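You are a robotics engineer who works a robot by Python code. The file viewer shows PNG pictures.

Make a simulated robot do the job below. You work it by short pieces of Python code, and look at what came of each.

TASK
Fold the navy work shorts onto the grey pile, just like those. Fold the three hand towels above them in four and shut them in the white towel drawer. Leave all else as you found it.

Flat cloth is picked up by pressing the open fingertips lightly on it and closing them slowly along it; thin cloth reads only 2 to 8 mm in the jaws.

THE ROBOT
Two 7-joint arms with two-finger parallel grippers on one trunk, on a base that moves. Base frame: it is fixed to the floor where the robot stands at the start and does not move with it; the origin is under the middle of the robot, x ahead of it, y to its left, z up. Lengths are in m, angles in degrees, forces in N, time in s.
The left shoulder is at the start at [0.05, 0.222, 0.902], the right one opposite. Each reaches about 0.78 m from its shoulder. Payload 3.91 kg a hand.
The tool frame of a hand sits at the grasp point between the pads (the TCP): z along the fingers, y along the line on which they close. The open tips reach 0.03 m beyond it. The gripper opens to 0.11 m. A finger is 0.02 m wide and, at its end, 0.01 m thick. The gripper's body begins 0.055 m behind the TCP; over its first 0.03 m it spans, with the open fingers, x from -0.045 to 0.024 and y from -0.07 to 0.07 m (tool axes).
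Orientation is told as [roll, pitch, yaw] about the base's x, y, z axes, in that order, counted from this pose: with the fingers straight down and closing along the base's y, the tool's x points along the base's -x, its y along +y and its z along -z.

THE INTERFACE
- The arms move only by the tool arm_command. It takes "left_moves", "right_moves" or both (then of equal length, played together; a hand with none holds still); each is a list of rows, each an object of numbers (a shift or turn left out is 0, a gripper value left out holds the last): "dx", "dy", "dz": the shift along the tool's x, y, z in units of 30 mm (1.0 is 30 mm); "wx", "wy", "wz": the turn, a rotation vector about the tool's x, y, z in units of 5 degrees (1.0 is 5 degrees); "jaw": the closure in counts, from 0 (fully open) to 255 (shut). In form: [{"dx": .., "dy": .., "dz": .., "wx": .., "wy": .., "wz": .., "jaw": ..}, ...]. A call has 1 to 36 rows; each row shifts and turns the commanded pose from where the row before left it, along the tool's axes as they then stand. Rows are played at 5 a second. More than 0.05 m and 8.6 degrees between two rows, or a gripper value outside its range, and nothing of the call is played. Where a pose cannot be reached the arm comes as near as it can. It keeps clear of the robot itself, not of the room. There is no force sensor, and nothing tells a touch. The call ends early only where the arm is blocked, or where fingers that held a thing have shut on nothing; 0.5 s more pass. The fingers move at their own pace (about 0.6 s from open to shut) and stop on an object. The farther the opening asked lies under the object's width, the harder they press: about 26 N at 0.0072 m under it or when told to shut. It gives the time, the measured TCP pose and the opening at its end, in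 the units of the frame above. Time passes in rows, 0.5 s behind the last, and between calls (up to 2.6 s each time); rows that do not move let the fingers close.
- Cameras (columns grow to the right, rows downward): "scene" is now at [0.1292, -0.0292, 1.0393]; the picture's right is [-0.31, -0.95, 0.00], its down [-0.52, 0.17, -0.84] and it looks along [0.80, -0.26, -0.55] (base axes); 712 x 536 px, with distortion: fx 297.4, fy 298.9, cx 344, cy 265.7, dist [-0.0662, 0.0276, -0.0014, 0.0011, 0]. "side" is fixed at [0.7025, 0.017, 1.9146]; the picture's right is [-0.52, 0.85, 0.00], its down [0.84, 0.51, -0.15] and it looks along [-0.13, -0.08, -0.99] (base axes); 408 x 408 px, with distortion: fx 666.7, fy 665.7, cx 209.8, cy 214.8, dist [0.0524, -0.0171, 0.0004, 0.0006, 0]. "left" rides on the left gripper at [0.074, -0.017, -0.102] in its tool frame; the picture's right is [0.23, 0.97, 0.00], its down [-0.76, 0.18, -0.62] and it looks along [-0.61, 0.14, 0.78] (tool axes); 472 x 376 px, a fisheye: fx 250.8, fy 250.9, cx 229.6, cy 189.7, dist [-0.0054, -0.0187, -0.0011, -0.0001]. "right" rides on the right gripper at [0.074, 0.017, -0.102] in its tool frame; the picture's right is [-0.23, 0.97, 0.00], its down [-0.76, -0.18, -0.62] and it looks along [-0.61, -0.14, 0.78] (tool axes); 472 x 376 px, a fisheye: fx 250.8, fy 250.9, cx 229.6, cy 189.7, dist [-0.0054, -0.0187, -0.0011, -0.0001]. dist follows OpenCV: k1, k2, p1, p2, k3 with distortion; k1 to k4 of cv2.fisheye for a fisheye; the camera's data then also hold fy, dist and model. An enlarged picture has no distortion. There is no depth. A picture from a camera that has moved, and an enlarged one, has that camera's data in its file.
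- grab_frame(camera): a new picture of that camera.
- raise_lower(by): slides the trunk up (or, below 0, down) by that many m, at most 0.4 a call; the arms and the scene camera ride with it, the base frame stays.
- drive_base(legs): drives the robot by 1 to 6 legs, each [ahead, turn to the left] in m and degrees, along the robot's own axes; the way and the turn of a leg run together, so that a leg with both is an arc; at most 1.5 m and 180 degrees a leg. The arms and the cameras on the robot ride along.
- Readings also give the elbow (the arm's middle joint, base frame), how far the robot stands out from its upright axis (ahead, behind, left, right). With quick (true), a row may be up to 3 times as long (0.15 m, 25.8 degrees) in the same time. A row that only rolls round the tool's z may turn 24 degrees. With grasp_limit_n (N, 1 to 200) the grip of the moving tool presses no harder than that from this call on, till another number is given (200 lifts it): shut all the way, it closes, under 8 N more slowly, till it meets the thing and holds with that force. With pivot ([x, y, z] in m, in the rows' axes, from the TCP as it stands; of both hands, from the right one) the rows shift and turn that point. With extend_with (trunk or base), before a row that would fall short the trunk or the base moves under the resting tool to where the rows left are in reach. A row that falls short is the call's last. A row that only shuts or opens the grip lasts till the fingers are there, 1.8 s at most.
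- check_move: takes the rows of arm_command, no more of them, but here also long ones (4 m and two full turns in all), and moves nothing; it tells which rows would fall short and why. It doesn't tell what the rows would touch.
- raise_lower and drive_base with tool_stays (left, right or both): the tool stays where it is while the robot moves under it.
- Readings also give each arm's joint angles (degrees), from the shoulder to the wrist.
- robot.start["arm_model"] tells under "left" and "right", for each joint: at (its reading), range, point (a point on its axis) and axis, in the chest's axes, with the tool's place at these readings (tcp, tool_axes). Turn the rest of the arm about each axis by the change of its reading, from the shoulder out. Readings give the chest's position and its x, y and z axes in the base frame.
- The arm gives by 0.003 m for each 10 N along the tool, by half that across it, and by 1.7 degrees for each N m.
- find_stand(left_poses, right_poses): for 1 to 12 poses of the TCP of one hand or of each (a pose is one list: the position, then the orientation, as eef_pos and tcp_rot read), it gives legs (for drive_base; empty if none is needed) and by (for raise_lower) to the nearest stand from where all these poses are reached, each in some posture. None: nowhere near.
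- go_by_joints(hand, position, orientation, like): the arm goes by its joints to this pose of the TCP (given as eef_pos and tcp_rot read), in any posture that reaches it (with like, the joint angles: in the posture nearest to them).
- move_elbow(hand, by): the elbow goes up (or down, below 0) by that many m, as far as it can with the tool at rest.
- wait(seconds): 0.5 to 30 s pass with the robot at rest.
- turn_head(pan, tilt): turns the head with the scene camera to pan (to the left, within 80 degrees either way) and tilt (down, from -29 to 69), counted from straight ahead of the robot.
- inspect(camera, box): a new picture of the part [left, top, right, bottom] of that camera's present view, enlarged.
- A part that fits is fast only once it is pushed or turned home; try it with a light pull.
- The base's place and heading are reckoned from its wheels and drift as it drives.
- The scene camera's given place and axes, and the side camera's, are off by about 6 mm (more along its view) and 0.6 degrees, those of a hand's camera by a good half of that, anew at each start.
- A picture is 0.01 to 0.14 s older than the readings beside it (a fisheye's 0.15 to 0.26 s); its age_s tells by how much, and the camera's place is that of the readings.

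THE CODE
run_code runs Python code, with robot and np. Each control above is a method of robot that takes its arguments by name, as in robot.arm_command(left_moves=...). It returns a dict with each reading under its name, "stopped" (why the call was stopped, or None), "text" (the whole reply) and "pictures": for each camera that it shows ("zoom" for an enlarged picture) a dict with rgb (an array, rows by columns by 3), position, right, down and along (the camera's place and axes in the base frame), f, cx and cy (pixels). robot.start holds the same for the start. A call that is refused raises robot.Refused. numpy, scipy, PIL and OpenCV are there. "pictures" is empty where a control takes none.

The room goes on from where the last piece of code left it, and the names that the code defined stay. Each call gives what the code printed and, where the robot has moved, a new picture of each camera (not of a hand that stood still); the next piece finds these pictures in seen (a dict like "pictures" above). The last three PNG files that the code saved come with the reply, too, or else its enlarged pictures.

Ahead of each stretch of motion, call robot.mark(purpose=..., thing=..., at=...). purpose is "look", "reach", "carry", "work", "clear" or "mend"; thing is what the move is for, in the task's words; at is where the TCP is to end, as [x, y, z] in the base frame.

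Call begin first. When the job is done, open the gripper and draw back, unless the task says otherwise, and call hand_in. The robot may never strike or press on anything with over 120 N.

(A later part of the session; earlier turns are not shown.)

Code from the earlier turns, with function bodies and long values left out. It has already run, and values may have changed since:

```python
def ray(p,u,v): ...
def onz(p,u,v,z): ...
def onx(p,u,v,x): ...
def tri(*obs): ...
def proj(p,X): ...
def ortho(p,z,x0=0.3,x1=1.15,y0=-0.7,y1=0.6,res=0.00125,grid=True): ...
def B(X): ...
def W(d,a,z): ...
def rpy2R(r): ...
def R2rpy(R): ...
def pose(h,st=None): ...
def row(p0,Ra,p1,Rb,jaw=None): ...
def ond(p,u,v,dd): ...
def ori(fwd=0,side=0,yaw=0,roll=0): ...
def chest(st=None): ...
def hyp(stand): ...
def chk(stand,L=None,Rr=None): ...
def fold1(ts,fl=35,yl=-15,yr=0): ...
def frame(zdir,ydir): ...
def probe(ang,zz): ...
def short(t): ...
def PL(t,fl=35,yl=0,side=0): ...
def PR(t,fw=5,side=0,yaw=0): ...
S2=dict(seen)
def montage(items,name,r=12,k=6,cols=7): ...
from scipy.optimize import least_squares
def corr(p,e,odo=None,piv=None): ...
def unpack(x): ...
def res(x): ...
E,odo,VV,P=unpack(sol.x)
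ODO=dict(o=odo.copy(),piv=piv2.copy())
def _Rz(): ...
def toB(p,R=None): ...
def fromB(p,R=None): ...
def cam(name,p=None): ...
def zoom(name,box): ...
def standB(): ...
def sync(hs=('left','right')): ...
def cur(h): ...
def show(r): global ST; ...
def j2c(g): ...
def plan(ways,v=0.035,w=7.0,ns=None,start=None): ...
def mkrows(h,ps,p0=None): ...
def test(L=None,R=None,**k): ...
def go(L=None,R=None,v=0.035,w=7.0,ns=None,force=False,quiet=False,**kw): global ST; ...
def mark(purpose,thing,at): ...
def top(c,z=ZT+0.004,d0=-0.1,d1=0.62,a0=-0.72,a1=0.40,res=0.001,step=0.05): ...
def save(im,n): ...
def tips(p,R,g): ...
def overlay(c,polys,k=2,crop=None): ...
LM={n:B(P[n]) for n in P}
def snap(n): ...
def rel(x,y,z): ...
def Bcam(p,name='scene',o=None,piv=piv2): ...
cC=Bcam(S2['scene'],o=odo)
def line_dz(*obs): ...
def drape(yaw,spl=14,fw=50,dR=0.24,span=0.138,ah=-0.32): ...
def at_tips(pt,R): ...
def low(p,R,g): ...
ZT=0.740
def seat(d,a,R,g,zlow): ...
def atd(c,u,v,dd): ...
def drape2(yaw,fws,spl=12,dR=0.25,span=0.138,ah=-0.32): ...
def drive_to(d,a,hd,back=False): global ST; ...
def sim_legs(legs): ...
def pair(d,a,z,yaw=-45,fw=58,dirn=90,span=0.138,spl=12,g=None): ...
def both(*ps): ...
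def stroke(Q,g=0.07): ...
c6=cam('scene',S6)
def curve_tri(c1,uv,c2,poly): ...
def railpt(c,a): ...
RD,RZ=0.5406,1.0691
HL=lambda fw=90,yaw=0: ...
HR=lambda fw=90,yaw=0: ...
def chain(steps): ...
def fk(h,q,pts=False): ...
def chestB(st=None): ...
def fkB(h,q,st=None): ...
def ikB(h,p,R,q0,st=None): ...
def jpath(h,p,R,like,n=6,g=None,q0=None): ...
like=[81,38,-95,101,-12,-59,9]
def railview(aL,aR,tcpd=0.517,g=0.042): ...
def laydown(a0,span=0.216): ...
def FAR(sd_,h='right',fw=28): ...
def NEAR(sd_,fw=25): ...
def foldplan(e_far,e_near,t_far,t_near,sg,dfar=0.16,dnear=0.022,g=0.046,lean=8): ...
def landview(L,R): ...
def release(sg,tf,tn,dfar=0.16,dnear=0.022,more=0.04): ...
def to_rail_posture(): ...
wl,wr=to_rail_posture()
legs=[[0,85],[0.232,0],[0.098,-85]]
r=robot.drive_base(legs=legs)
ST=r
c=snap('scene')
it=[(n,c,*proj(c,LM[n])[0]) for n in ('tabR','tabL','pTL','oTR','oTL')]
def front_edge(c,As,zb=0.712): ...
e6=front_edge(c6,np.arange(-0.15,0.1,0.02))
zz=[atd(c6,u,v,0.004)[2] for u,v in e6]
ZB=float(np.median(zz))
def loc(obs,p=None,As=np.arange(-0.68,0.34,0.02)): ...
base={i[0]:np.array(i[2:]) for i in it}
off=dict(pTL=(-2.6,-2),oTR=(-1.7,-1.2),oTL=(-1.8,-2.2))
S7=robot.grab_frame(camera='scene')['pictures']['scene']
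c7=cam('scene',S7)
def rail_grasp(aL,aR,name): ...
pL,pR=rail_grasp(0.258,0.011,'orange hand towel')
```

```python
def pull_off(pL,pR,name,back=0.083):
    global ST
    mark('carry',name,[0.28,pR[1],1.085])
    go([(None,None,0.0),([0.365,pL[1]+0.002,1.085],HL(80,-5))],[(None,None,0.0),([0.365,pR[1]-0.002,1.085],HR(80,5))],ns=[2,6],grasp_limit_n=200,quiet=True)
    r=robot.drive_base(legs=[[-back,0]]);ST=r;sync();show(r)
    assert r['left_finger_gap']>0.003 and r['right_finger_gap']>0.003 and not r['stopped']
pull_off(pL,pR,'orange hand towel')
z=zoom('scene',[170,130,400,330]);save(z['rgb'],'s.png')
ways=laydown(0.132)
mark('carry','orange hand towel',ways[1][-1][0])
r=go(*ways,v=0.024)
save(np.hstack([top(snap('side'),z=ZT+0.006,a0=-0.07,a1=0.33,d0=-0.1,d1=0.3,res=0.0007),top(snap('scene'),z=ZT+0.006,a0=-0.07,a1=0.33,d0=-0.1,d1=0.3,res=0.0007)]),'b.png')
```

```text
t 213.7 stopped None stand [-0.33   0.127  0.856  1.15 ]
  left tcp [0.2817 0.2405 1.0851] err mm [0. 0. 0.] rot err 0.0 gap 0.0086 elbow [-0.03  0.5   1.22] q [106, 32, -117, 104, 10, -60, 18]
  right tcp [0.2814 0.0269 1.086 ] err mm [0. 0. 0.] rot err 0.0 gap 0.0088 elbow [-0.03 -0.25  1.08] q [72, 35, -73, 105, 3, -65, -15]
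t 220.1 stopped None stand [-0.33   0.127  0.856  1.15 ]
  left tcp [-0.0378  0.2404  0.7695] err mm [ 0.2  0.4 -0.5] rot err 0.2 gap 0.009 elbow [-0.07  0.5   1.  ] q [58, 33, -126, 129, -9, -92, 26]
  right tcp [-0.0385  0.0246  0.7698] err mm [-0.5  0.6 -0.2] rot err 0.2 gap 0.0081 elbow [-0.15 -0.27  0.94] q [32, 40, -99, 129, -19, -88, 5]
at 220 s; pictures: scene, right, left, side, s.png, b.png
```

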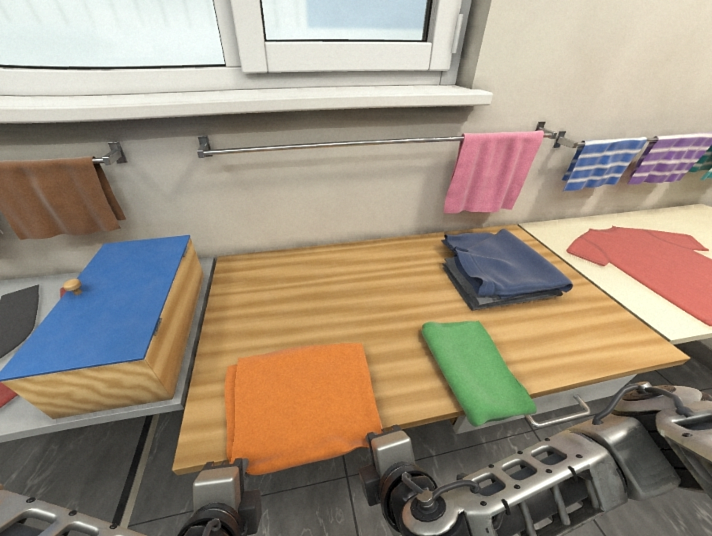

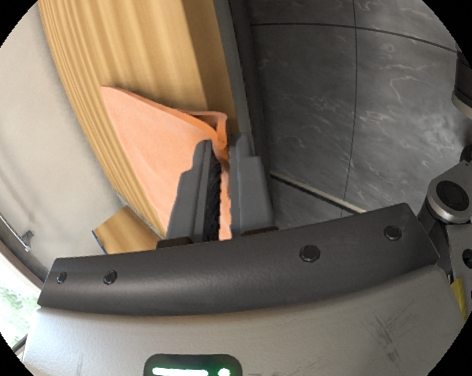

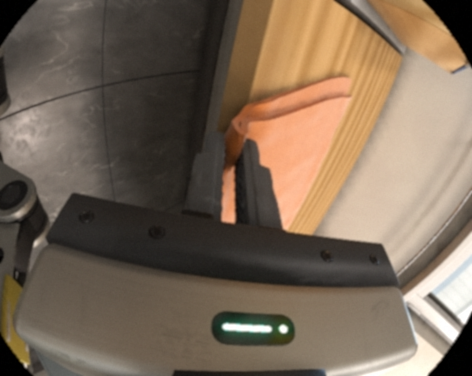

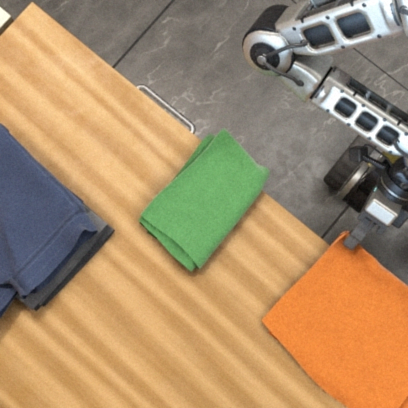

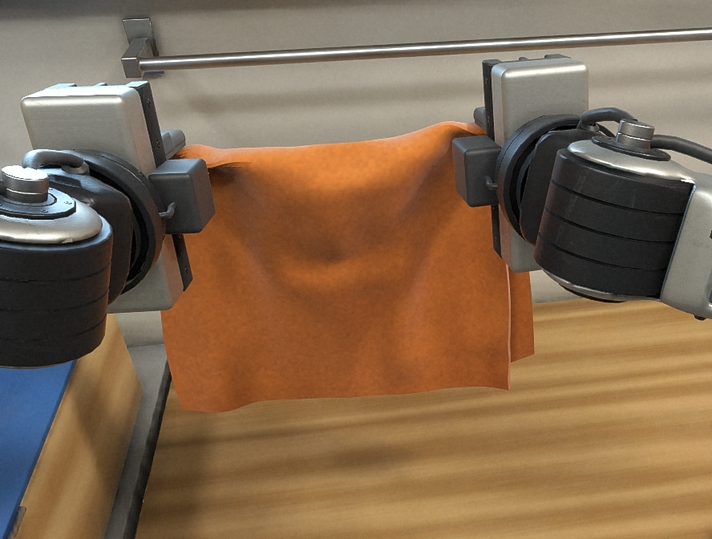

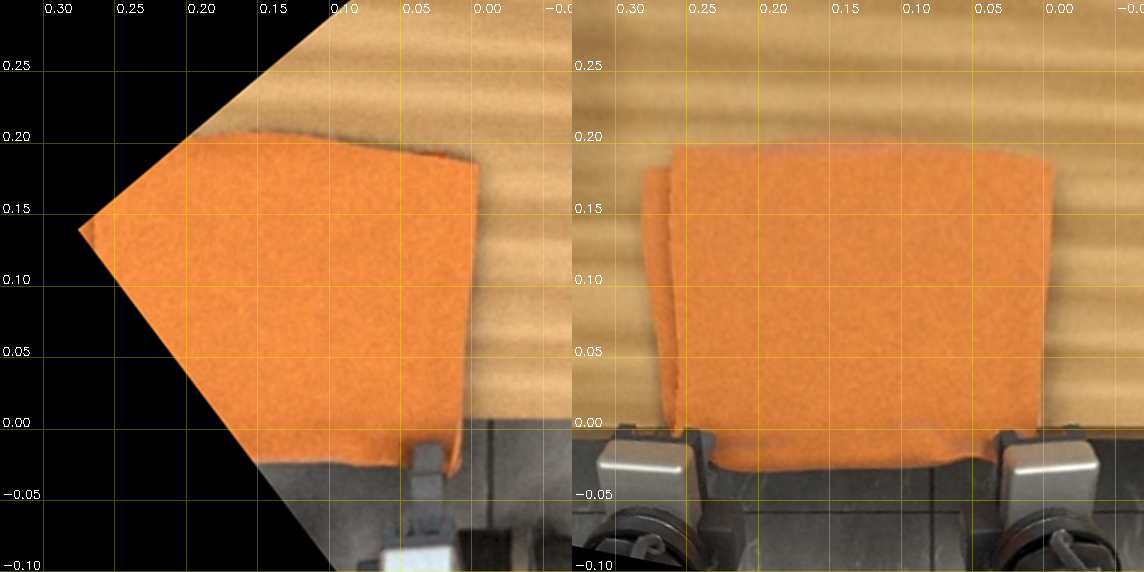

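```python
def to_edge(FP,name):
    pl_,Rl=cur('left');pr_,Rr_=cur('right')
    relL=[(None,None,0.022),(pl_+[-0.026,0,0.012],HL(36,-4),0.028)];relR=[(None,None,0.022),(pr_+[-0.026,0,0.012],HR(36,4),0.028)]
    toL=[([-0.045,pl_[1]+0.022,0.83],ori(26,0,0,roll=62),0.04),(FP['near']['hover'][0]+[-0.015,0.01,0.02],ori(25,-6,0,roll=8),0.046),FP['near']['hover']]
    toR=[([-0.01,pr_[1]+0.013,0.85],ori(32,0,0,roll=-115),0.04),(FP['far']['hover'][0]+[0,-0.04,0.035],ori(29,-4,0,roll=-172),0.046),FP['far']['hover']]
    t=test(relL+toL+[FP['near']['touch']]+FP['near']['close'][:2]+FP['near']['arc'],relR+toR+[FP['far']['touch']]+FP['far']['close'][:2]+FP['far']['arc'],w=8.3);print(t)
    assert t[1]=='OK'
    mark('clear',name,relR[-1][0]);go(relL,relR,ns=[2,2],quiet=True)
    mark('reach',name,FP['far']['touch'][0]);go(toL,toR,w=8.3)
    landview(FP['near']['touch'],FP['far']['touch'])
FP=foldplan(0.282,0.267,0.027,0.031,-1,dfar=0.162)
to_edge(FP,'orange hand towel')
```

```text
(30, 'OK')
t 225.4 stopped None stand [-0.33   0.127  0.856  1.149]
  left tcp [0.0091 0.2521 0.8047] err mm [-0.2  0.4 -0.2] rot err 0.3 gap 0.0457 elbow [-0.13  0.56  1.  ] q [45, 47, -84, 130, 26, -78, 86]
  right tcp [0.1485 0.2666 0.8034] err mm [ 0.6 -0.1 -1.1] rot err 0.2 gap 0.0463 elbow [-0.03  0.02  1.04] q [67, -18, -98, 54, 43, -79, -100]
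at 225 s; pictures: scene, right, left, side, o.png
```

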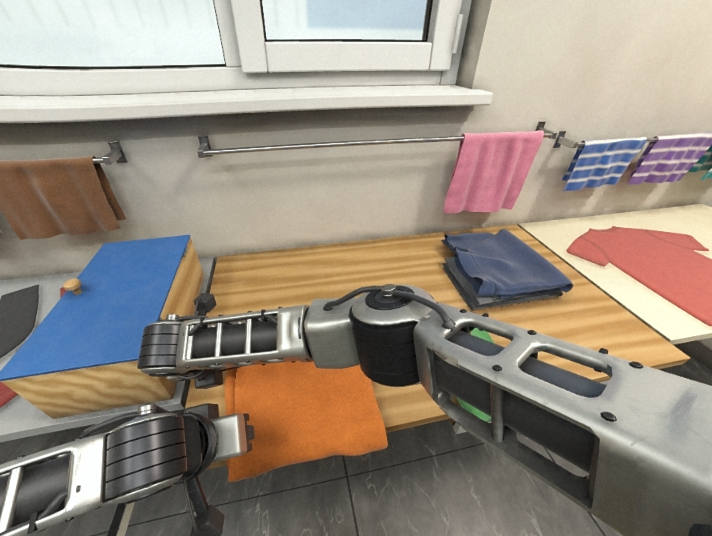

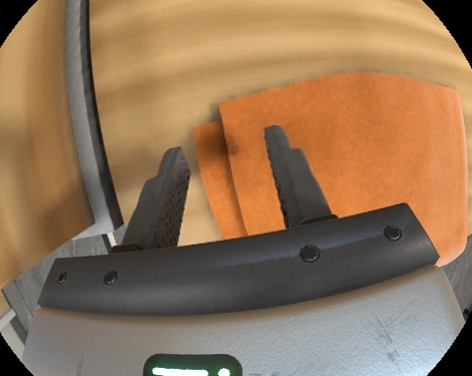

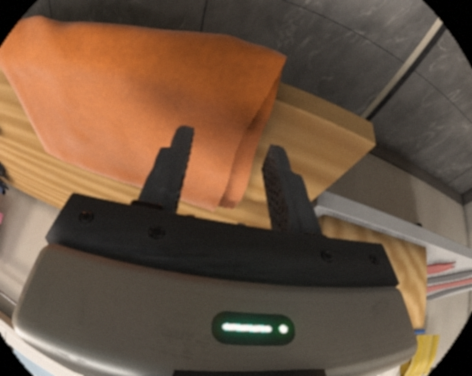

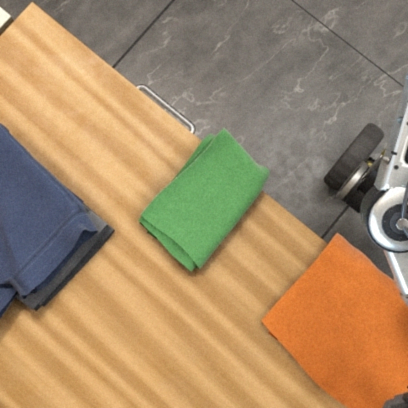

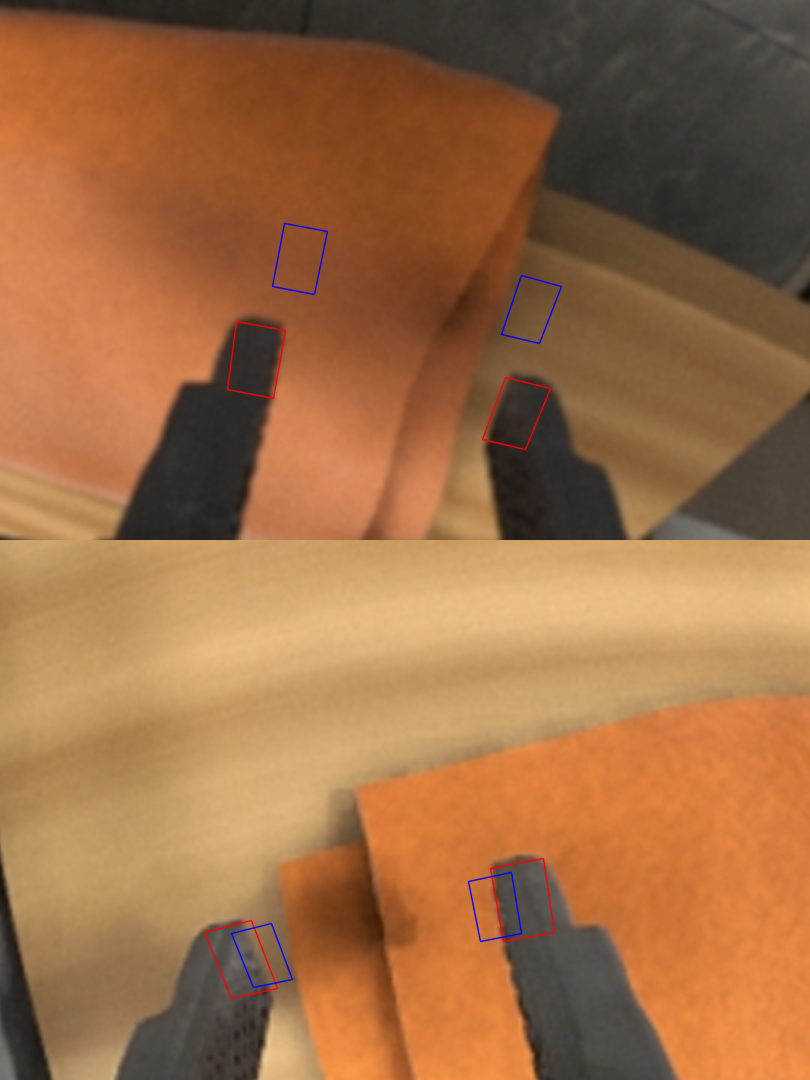

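```python
FP=foldplan(0.280,0.264,0.027,0.031,-1,dfar=0.162)
r=go([FP['near']['touch']]+FP['near']['close'],[FP['far']['touch']]+FP['far']['close'],ns=[4,6,1,2])
save(np.hstack([zoom('left',[150,40,330,200])['rgb'],zoom('right',[140,60,310,200])['rgb']]),'o.png')
```

```text
t 228.5 stopped None stand [-0.331  0.128  0.856  1.149]
  left tcp [0.0096 0.2348 0.7751] err mm [0.2 1.  2.4] rot err 0.6 gap 0.0097 elbow [-0.13  0.54  0.98] q [43, 43, -87, 124, 20, -76, 88]
  right tcp [0.1459 0.2533 0.7761] err mm [-2.   3.6  3.8] rot err 0.4 gap 0.0077 elbow [-0.03  0.01  1.03] q [64, -16, -100, 54, 41, -76, -98]
at 229 s; pictures: scene, right, left, side, o.png
```

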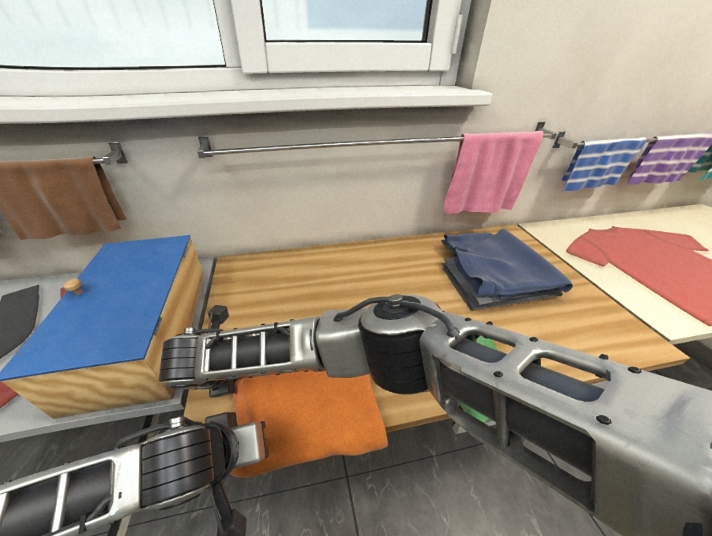

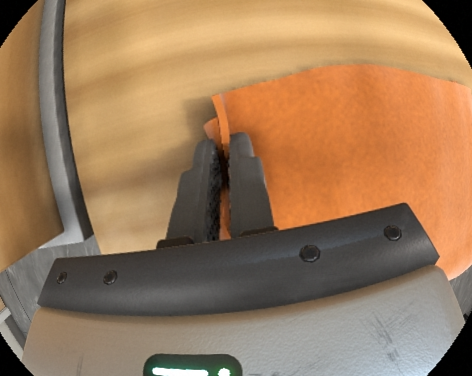

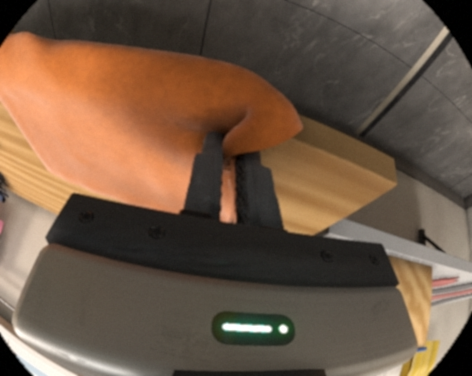

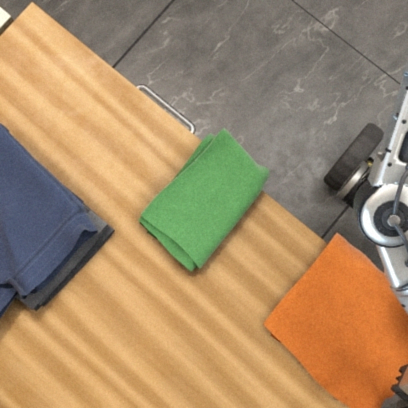

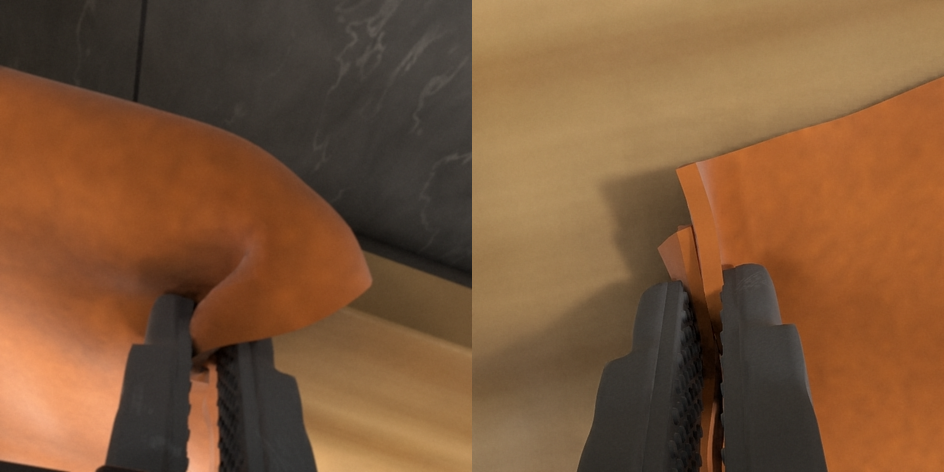

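```python
FP=foldplan(0.280,0.264,0.032,0.034,-1,dfar=0.162);RE=release(-1,0.032,0.034,dfar=0.162)
print(test(FP['near']['arc']+RE['near'],FP['far']['arc']+RE['far']))
mark('work','orange hand towel',FP['far']['arc'][-1][0])
r=go(FP['near']['arc'],FP['far']['arc'],v=0.022)
save(np.hstack([snap('left')['rgb'],snap('right')['rgb']]),'o.png')
assert r['left_finger_gap']>0.004 and r['right_finger_gap']>0.004
mark('clear','orange hand towel',RE['far'][-1][0])
r=go(RE['near'],RE['far'],ns=[3,4,3])
save(top(snap('side'),z=ZT+0.012,a0=-0.1,a1=0.3,d0=-0.1,d1=0.3,res=0.0007),'b.png')
```

```text
(15, 'OK')
t 232.4 stopped None stand [-0.33   0.128  0.856  1.151]
  left tcp [0.0088 0.0248 0.79  ] err mm [-0.5  0.1  0.5] rot err 0.3 gap 0.0086 elbow [-0.04  0.25  1.01] q [61, -17, -104, 78, 41, -103, 95]
  right tcp [0.1478 0.0229 0.7886] err mm [-0.1 -0.  -0.3] rot err 0.2 gap 0.0065 elbow [-0.07 -0.28  1.03] q [60, 42, -92, 103, 38, -47, -97]
t 235.0 stopped None stand [-0.33   0.127  0.856  1.15 ]
  left tcp [-0.0118 -0.0274  0.8425] err mm [-1.1 -0.5  0.3] rot err 0.3 gap 0.034 elbow [-0.04  0.25  1.02] q [62, -17, -96, 88, 39, -99, 102]
  right tcp [ 0.1483 -0.0291  0.8404] err mm [ 0.4 -0.2 -1.1] rot err 0.2 gap 0.0338 elbow [-0.06 -0.29  1.07] q [70, 45, -93, 110, 43, -68, -104]
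at 235 s; pictures: scene, right, left, side, o.png, b.png
```

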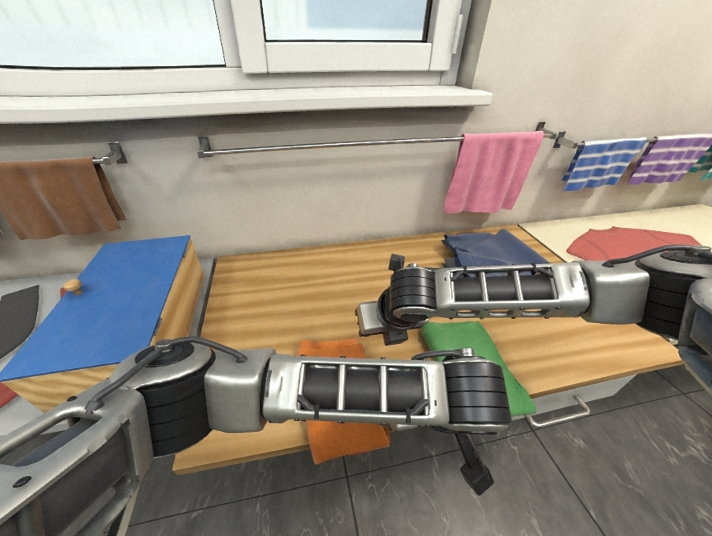

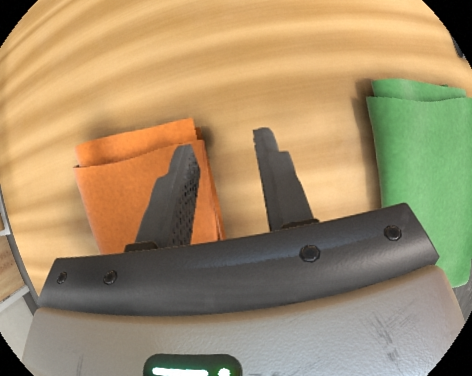

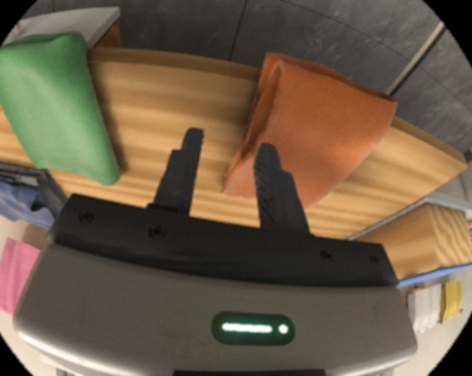

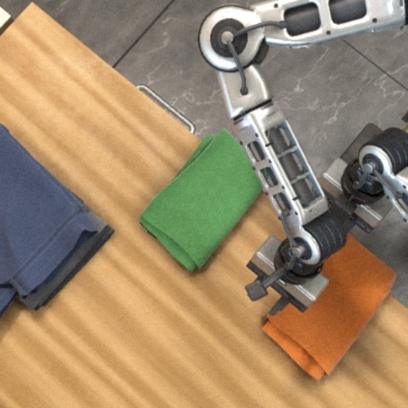

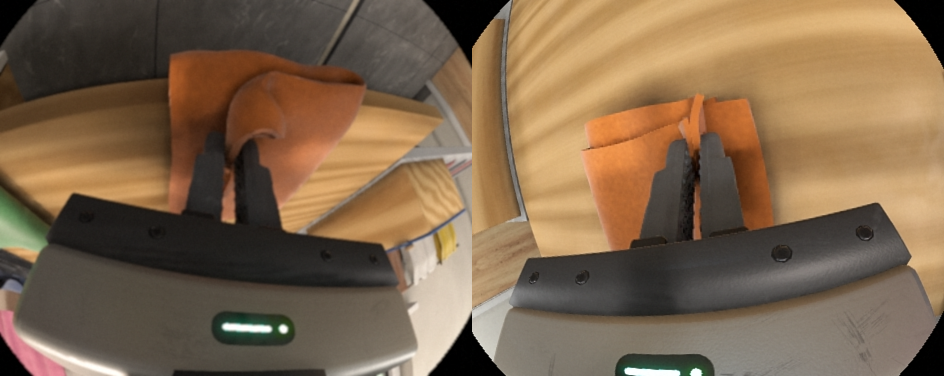

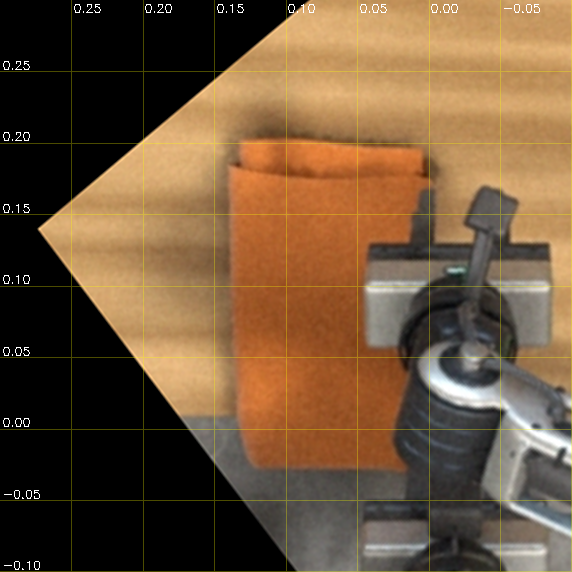

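```python
print('cabinet foot',onz(c6,678,505,0),onz(cC,686,436,0))
cr2=Bcam(S2['right'],'right',odo)
for uv in ((18,134),(105,190),(0,150)): print(onz(cr2,*uv,0))
legs=[[0,-90.9],[0.588,0],[0.05,90],[0.05,0]];sim_legs(legs)
wl,wr=to_rail_posture();print(test(wl,wr,w=8.3,v=0.042))
```

```text
cabinet foot [-0.0872 -1.3824  0.    ] [-0.0872 -1.393   0.    ]
[-0.8501 -1.4018  0.    ]
[-0.0958 -1.3933  0.    ]
[-1.021  -1.6604  0.    ]
[-0.33   0.127] -90.0
[-0.33  -0.461] -90.0
[-0.299 -0.492] -0.0
[-0.249 -0.492] -0.0
(18, 'OK')
at 235 s; pictures: scene, side
```

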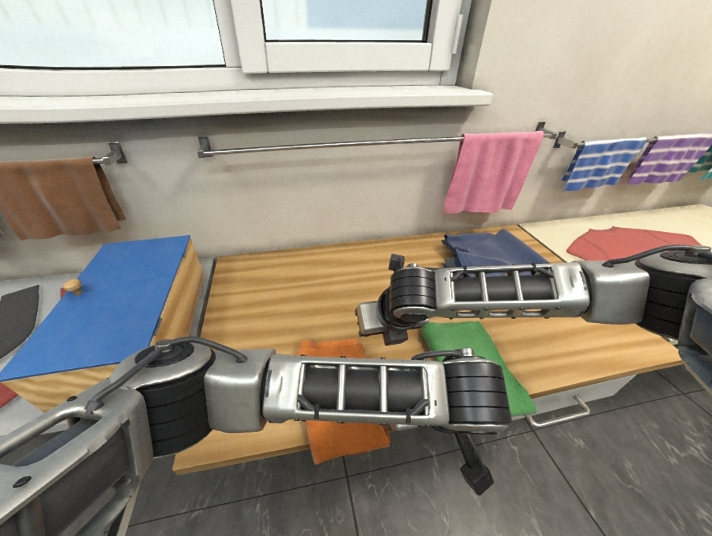

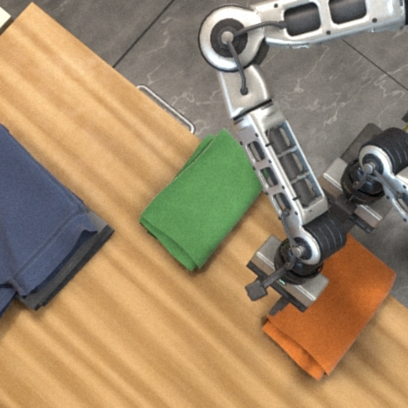

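```python
mark('reach','pink hand towel',[0.518,-0.598,RZ])
r=go(wl,wr,w=8.3,v=0.042,quiet=True)
r=robot.drive_base(legs=legs);ST=r;sync();show(r)
c=snap('scene')
LM['tabR']=np.array([0.003,-0.7004,0.739])
it=[(n,c,*proj(c,LM[n])[0]) for n in ('tabR','pTL')]
print([(i[0],round(i[2],1),round(i[3],1)) for i in it])
montage(it,'m.png',r=14,k=6,cols=6)
```

```text
t 250.8 stopped None stand [-0.243 -0.485 -0.677  1.15 ]
  left tcp [ 0.3573 -0.3876  1.0591] err mm [0. 0. 0.] rot err 0.0 gap 0.0419 elbow [ 0.07 -0.13  1.2 ] q [104, 30, -124, 106, -4, -69, 30]
  right tcp [ 0.3556 -0.5982  1.0588] err mm [0. 0. 0.] rot err 0.0 gap 0.0419 elbow [ 0.02 -0.85  1.01] q [55, 32, -63, 106, -16, -60, -17]
[('tabR', np.float64(445.6), np.float64(468.1)), ('pTL', np.float64(208.8), np.float64(158.1))]
at 251 s; pictures: scene, right, left, side, m.png
```

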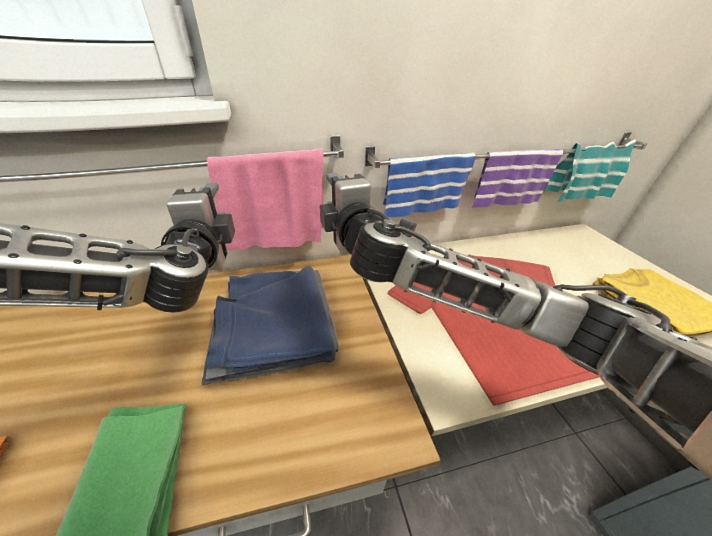

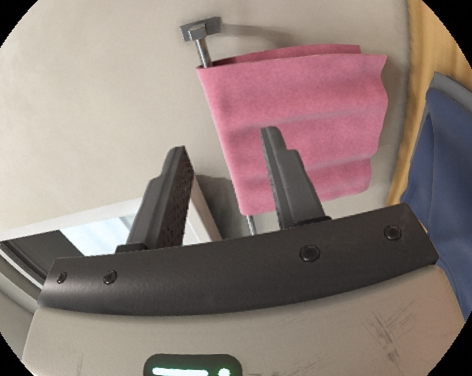

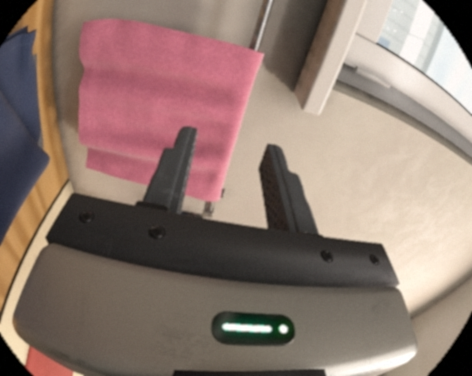

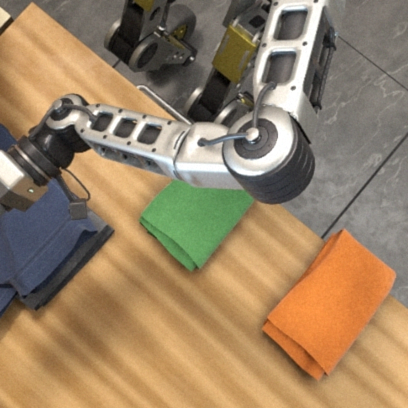

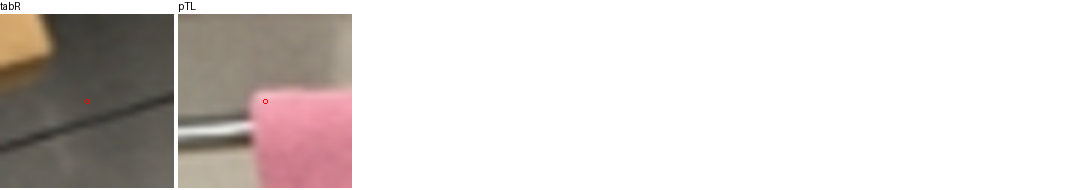

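```python
base={i[0]:np.array(i[2:]) for i in it};off=dict(tabR=(-5.7,-8.3),pTL=(-1.8,-1.8))
S8=robot.grab_frame(camera='scene')['pictures']['scene']
loc({n:base[n]+off[n] for n in off},S8)
c8=cam('scene',S8);print(atd(c8,208,162,RD-0.005),atd(c8,323,154,RD-0.005))
print('hand cams',atd(cam('right'),207,68,RD-0.008),atd(cam('left'),255,50,RD-0.008))
save(top(c8,z=ZT+0.003,a0=-0.75,a1=-0.1,d0=-0.05,d1=0.6,res=0.001),'b.png')
z=zoom('scene',[185,250,355,395]);save(z['rgb'],'s.png')
```

```text
odo [-0.0215  0.0081] -1.0243792689718274 res [ 0.  -0.  -0.   0.2] stand [-0.256 -0.488 -0.885  1.15 ]
[ 0.5356 -0.3656  1.073 ] [ 0.5356 -0.6133  1.0706]
hand cams [ 0.5326 -0.6107  1.0682] [ 0.5326 -0.3617  1.068 ]
at 251 s; pictures: b.png, s.png
```

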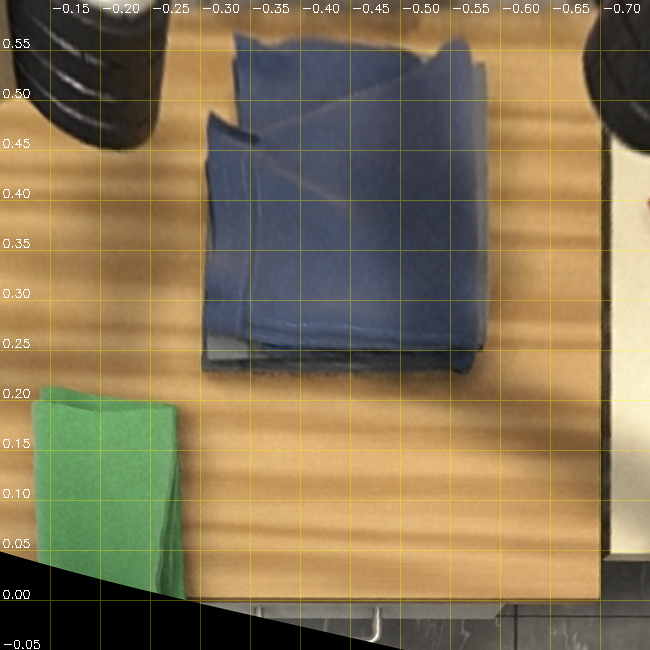

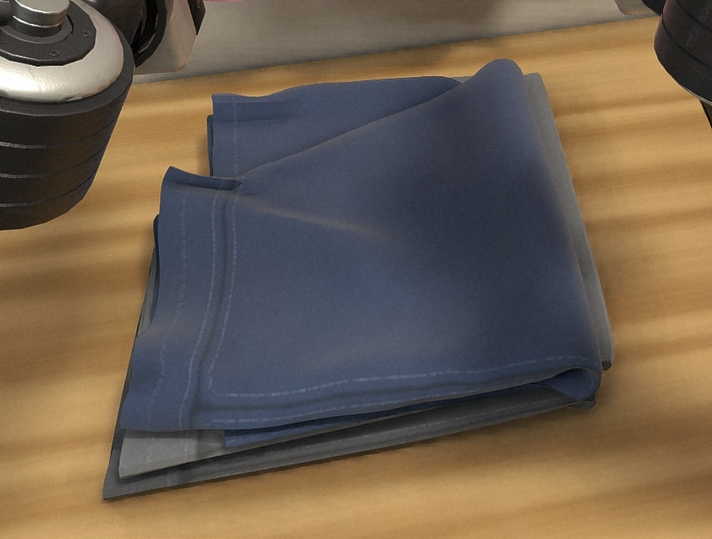

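```python
pL,pR=rail_grasp(-0.363,-0.6115,'pink hand towel')
```

```text
t 255.7 stopped None stand [-0.256 -0.488 -0.879  1.15 ]
  left tcp [ 0.5181 -0.3815  1.0698] err mm [ 0.1  0.5 -0.3] rot err 0.1 gap 0.0178 elbow [ 0.09 -0.22  1.16] q [94, 12, -120, 51, -8, -35, 36]
  right tcp [ 0.5177 -0.5928  1.0701] err mm [-0.3 -0.3  0. ] rot err 0.4 gap 0.0187 elbow [ 0.07 -0.74  1.06] q [70, 9, -60, 47, -22, -26, -12]
t 258.1 stopped None stand [-0.256 -0.488 -0.885  1.149]
  left tcp [ 0.4851 -0.3815  1.0701] err mm [0.1 0.5 0. ] rot err 0.1 gap 0.0139 elbow [ 0.09 -0.2   1.18] q [97, 18, -121, 66, -7, -43, 34]
  right tcp [ 0.4845 -0.5927  1.0712] err mm [-0.5 -0.2  1.1] rot err 0.2 gap 0.0137 elbow [ 0.06 -0.78  1.04] q [66, 15, -61, 63, -19, -34, -15]
at 260 s; pictures: scene, right, left, side, o.png
```

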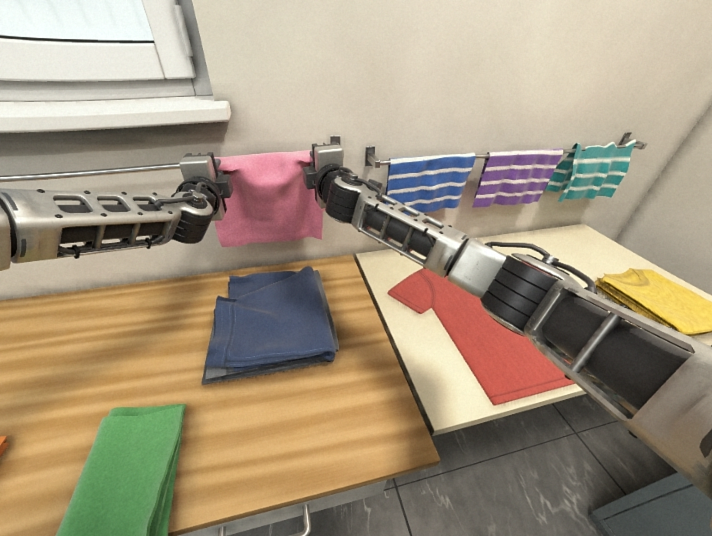

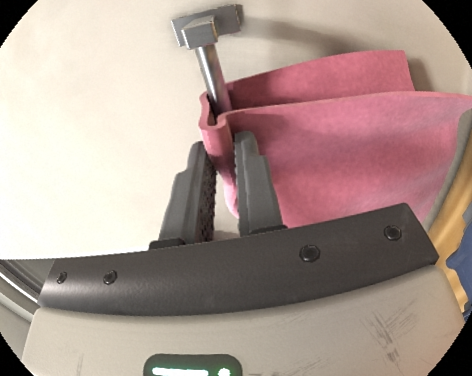

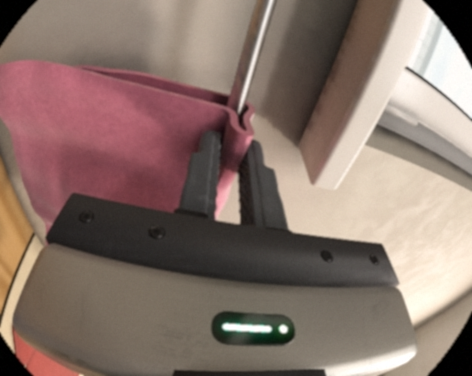

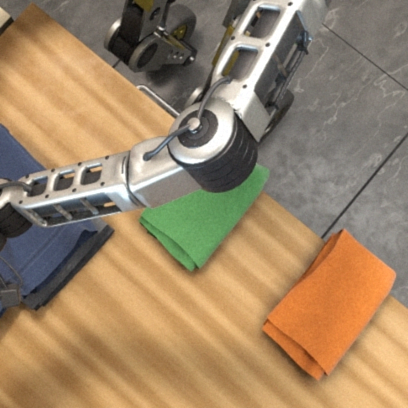

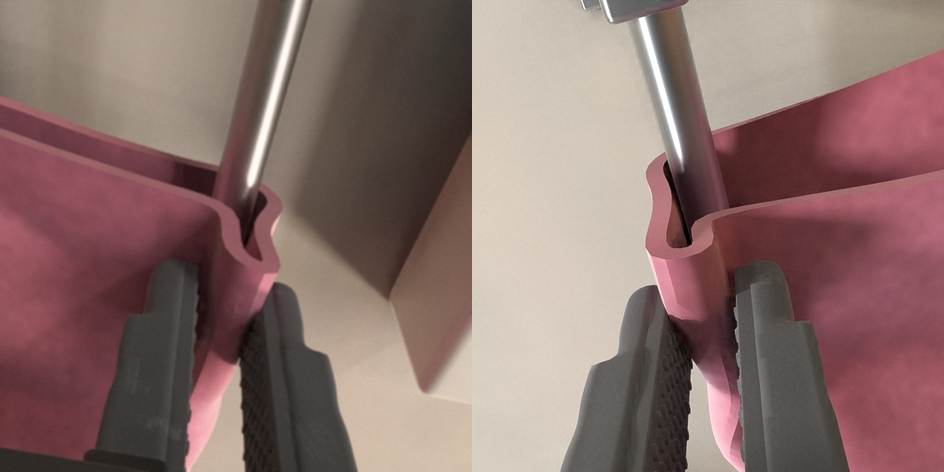

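```python
pull_off(pL,pR,'pink hand towel',back=0.075)
a0=-0.488;span=0.217
pts=[(0.195,1.055,72),(0.176,0.968,64),(0.138,0.943,60),(0.093,0.916,56),(0.038,0.868,52),(-0.008,0.812,48),(-0.040,0.770,45)]
ways=[([d,a0+span/2,zz],HL(fw,-4)) for d,zz,fw in pts],[([d,a0-span/2,zz],HR(fw,4)) for d,zz,fw in pts]
print(test(*ways,v=0.02))
mark('carry','pink hand towel',ways[1][-1][0])
r=go(ways[0][:4],ways[1][:4],v=0.02)
save(np.hstack([snap('left')['rgb'],snap('right')['rgb']]),'o.png')
```

```text
t 263.3 stopped None stand [-0.331 -0.487 -0.89   1.15 ]
  left tcp [ 0.2897 -0.3791  1.0857] err mm [0. 0. 0.] rot err 0.0 gap 0.0101 elbow [-0.03 -0.13  1.24] q [112, 30, -124, 103, 11, -59, 24]
  right tcp [ 0.2891 -0.5937  1.0866] err mm [0. 0. 0.] rot err 0.0 gap 0.0088 elbow [-0.04 -0.85  1.04] q [65, 30, -63, 102, 1, -63, -24]
(27, 'OK')
t 267.8 stopped None stand [-0.331 -0.487 -0.89   1.151]
  left tcp [ 0.0928 -0.3797  0.9158] err mm [-0.2 -0.2 -0.2] rot err 0.1 gap 0.0101 elbow [-0.02 -0.12  1.16] q [96, 33, -128, 133, 14, -83, 30]
  right tcp [ 0.0921 -0.5965  0.9164] err mm [-0.9  0.   0.4] rot err 0.1 gap 0.0088 elbow [-0.12 -0.89  0.98] q [43, 40, -73, 132, -1, -87, -16]
at 268 s; pictures: scene, right, left, side, o.png
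```

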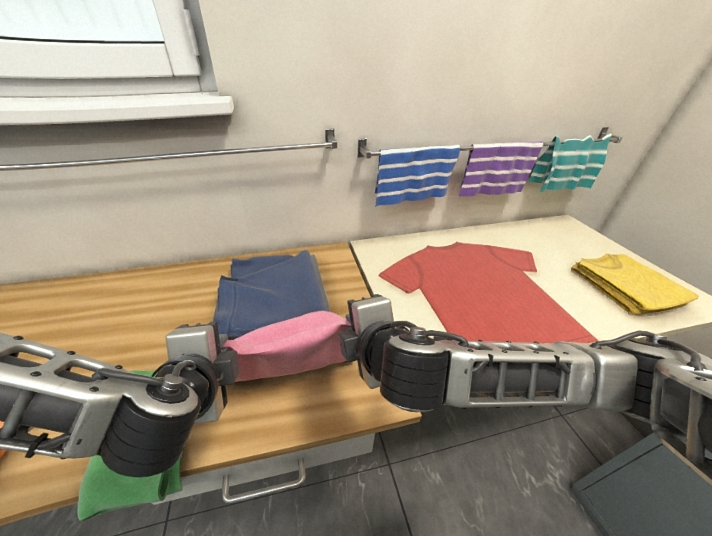

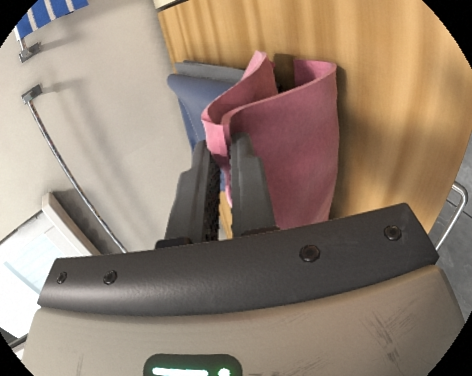

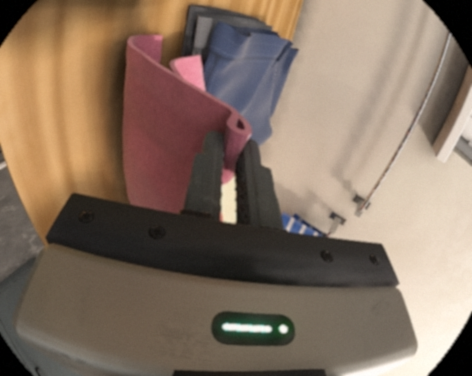

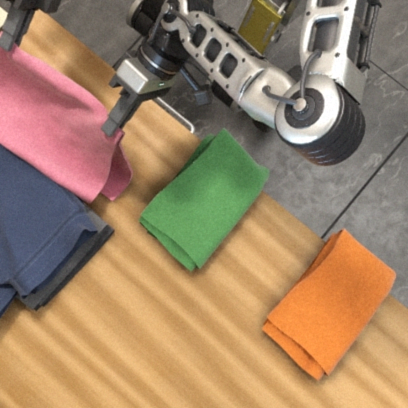

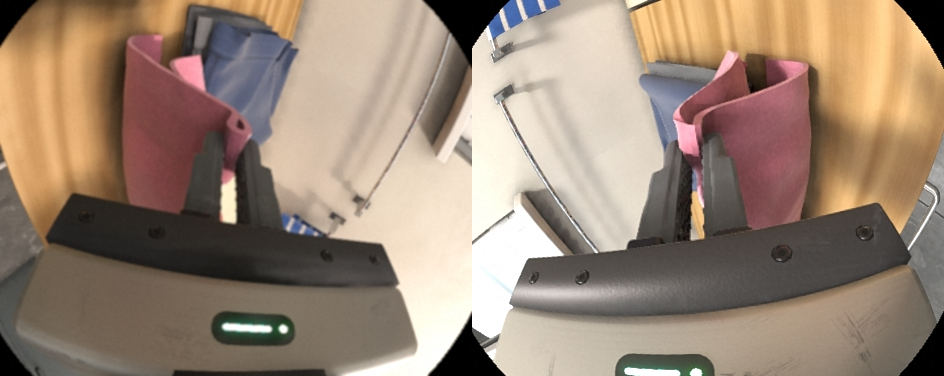

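```python
zr=zoom('right',[190,20,360,150]);zl=zoom('left',[100,10,270,140])
save(np.hstack([zl['rgb'],zr['rgb']]),'o.png')
zs=zoom('side',[0,40,150,230]);save(zs['rgb'],'s.png')
```

```text
at 268 s; pictures: o.png, s.png
```

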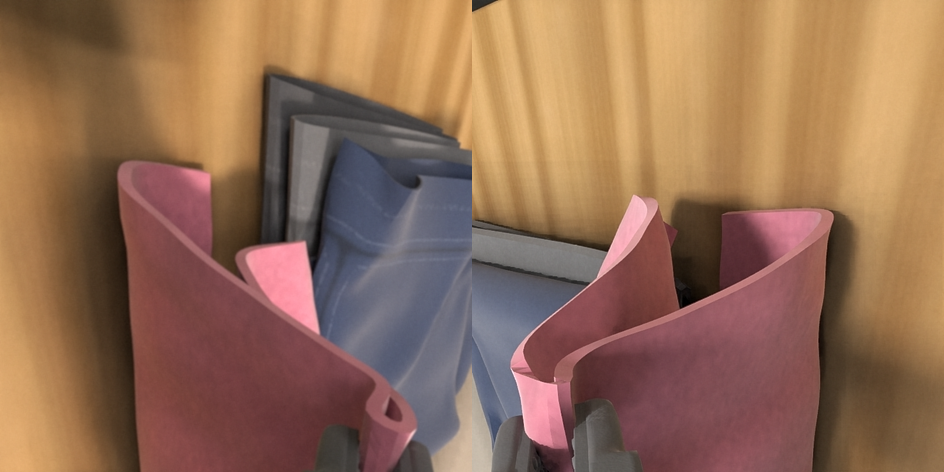

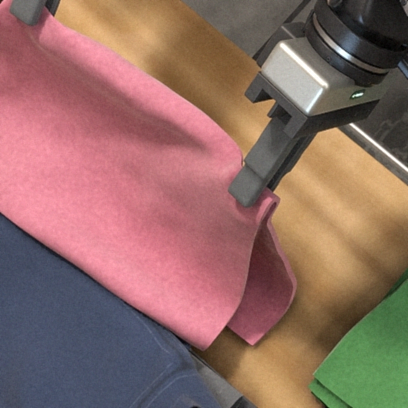

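```python
r=go(ways[0][4:],ways[1][4:],v=0.02)
save(np.hstack([top(snap('side'),z=ZT+0.006,a0=-0.67,a1=-0.27,d0=-0.1,d1=0.3,res=0.0007),top(snap('scene'),z=ZT+0.006,a0=-0.67,a1=-0.27,d0=-0.1,d1=0.3,res=0.0007)]),'b.png')
```

```text
t 271.6 stopped None stand [-0.331 -0.487 -0.89   1.149]
  left tcp [-0.0398 -0.3791  0.7696] err mm [ 0.2  0.4 -0.4] rot err 0.1 gap 0.0097 elbow [-0.06 -0.12  1.  ] q [57, 33, -126, 129, -9, -94, 27]
  right tcp [-0.0394 -0.5967  0.7692] err mm [ 0.6 -0.2 -0.8] rot err 0.2 gap 0.0086 elbow [-0.19 -0.89  0.93] q [23, 41, -89, 129, -21, -84, -3]
at 272 s; pictures: scene, right, left, side, b.png
```

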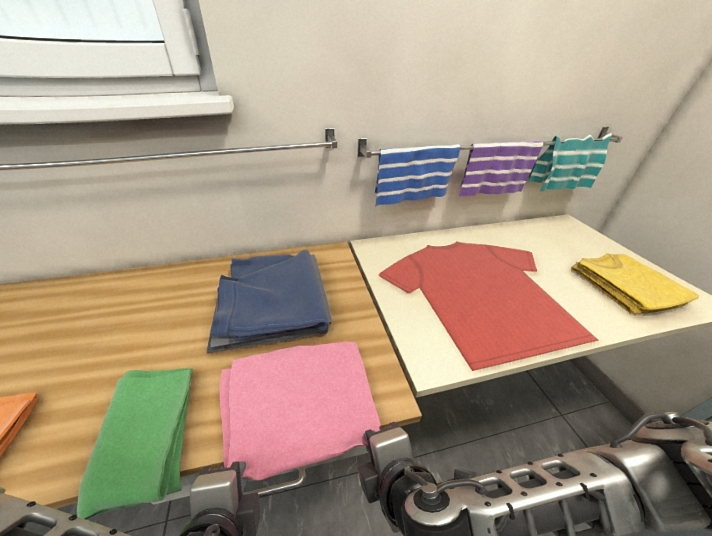

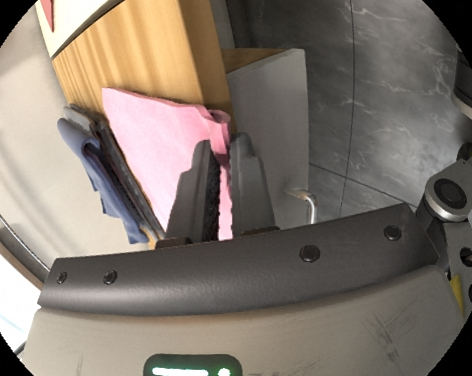

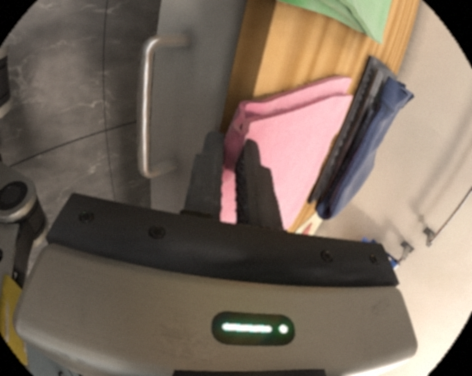

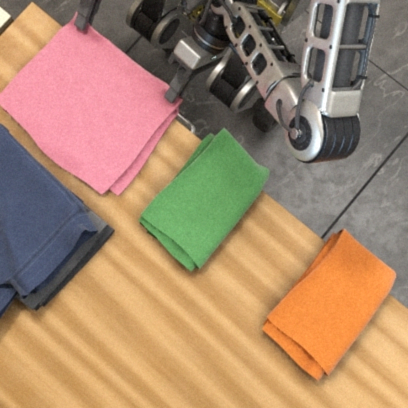

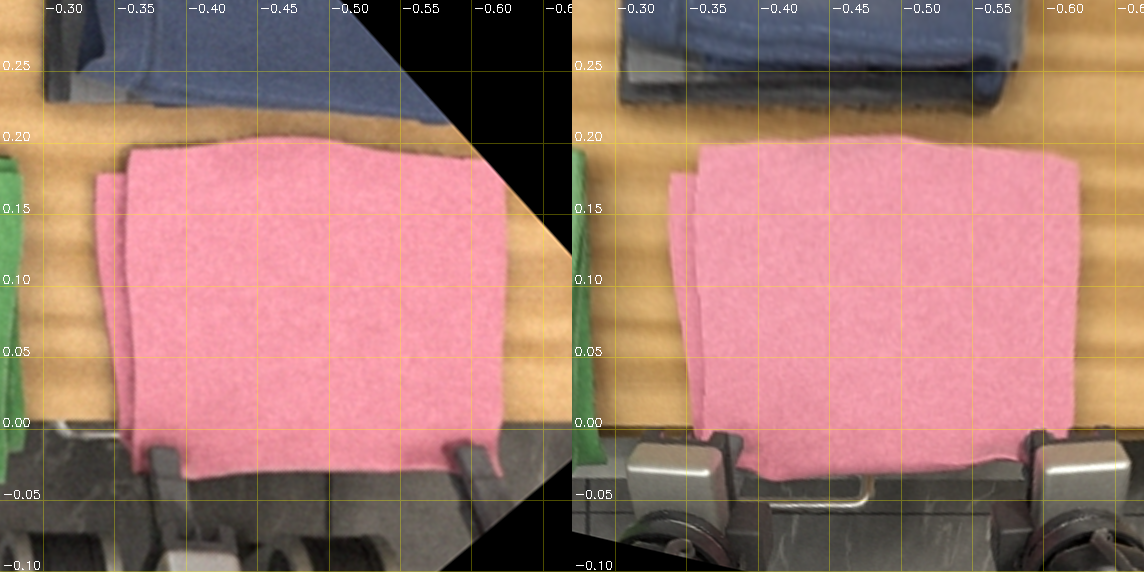

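```python
FP=foldplan(-0.338,-0.354,-0.587,-0.590,-1,dfar=0.158)
to_edge(FP,'pink hand towel')
```

```text
(30, 'OK')
t 276.7 stopped None stand [-0.331 -0.487 -0.896  1.15 ]
  left tcp [ 0.0093 -0.3693  0.804 ] err mm [ 0.  -0.1 -0.9] rot err 0.3 gap 0.0457 elbow [-0.12 -0.06  1.  ] q [44, 47, -84, 130, 24, -78, 87]
  right tcp [ 0.144  -0.3532  0.8041] err mm [ 0.1  0.1 -0.4] rot err 0.3 gap 0.0457 elbow [-0.04 -0.6   1.03] q [64, -19, -93, 53, 37, -81, -102]
at 277 s; pictures: scene, right, left, side, o.png
```

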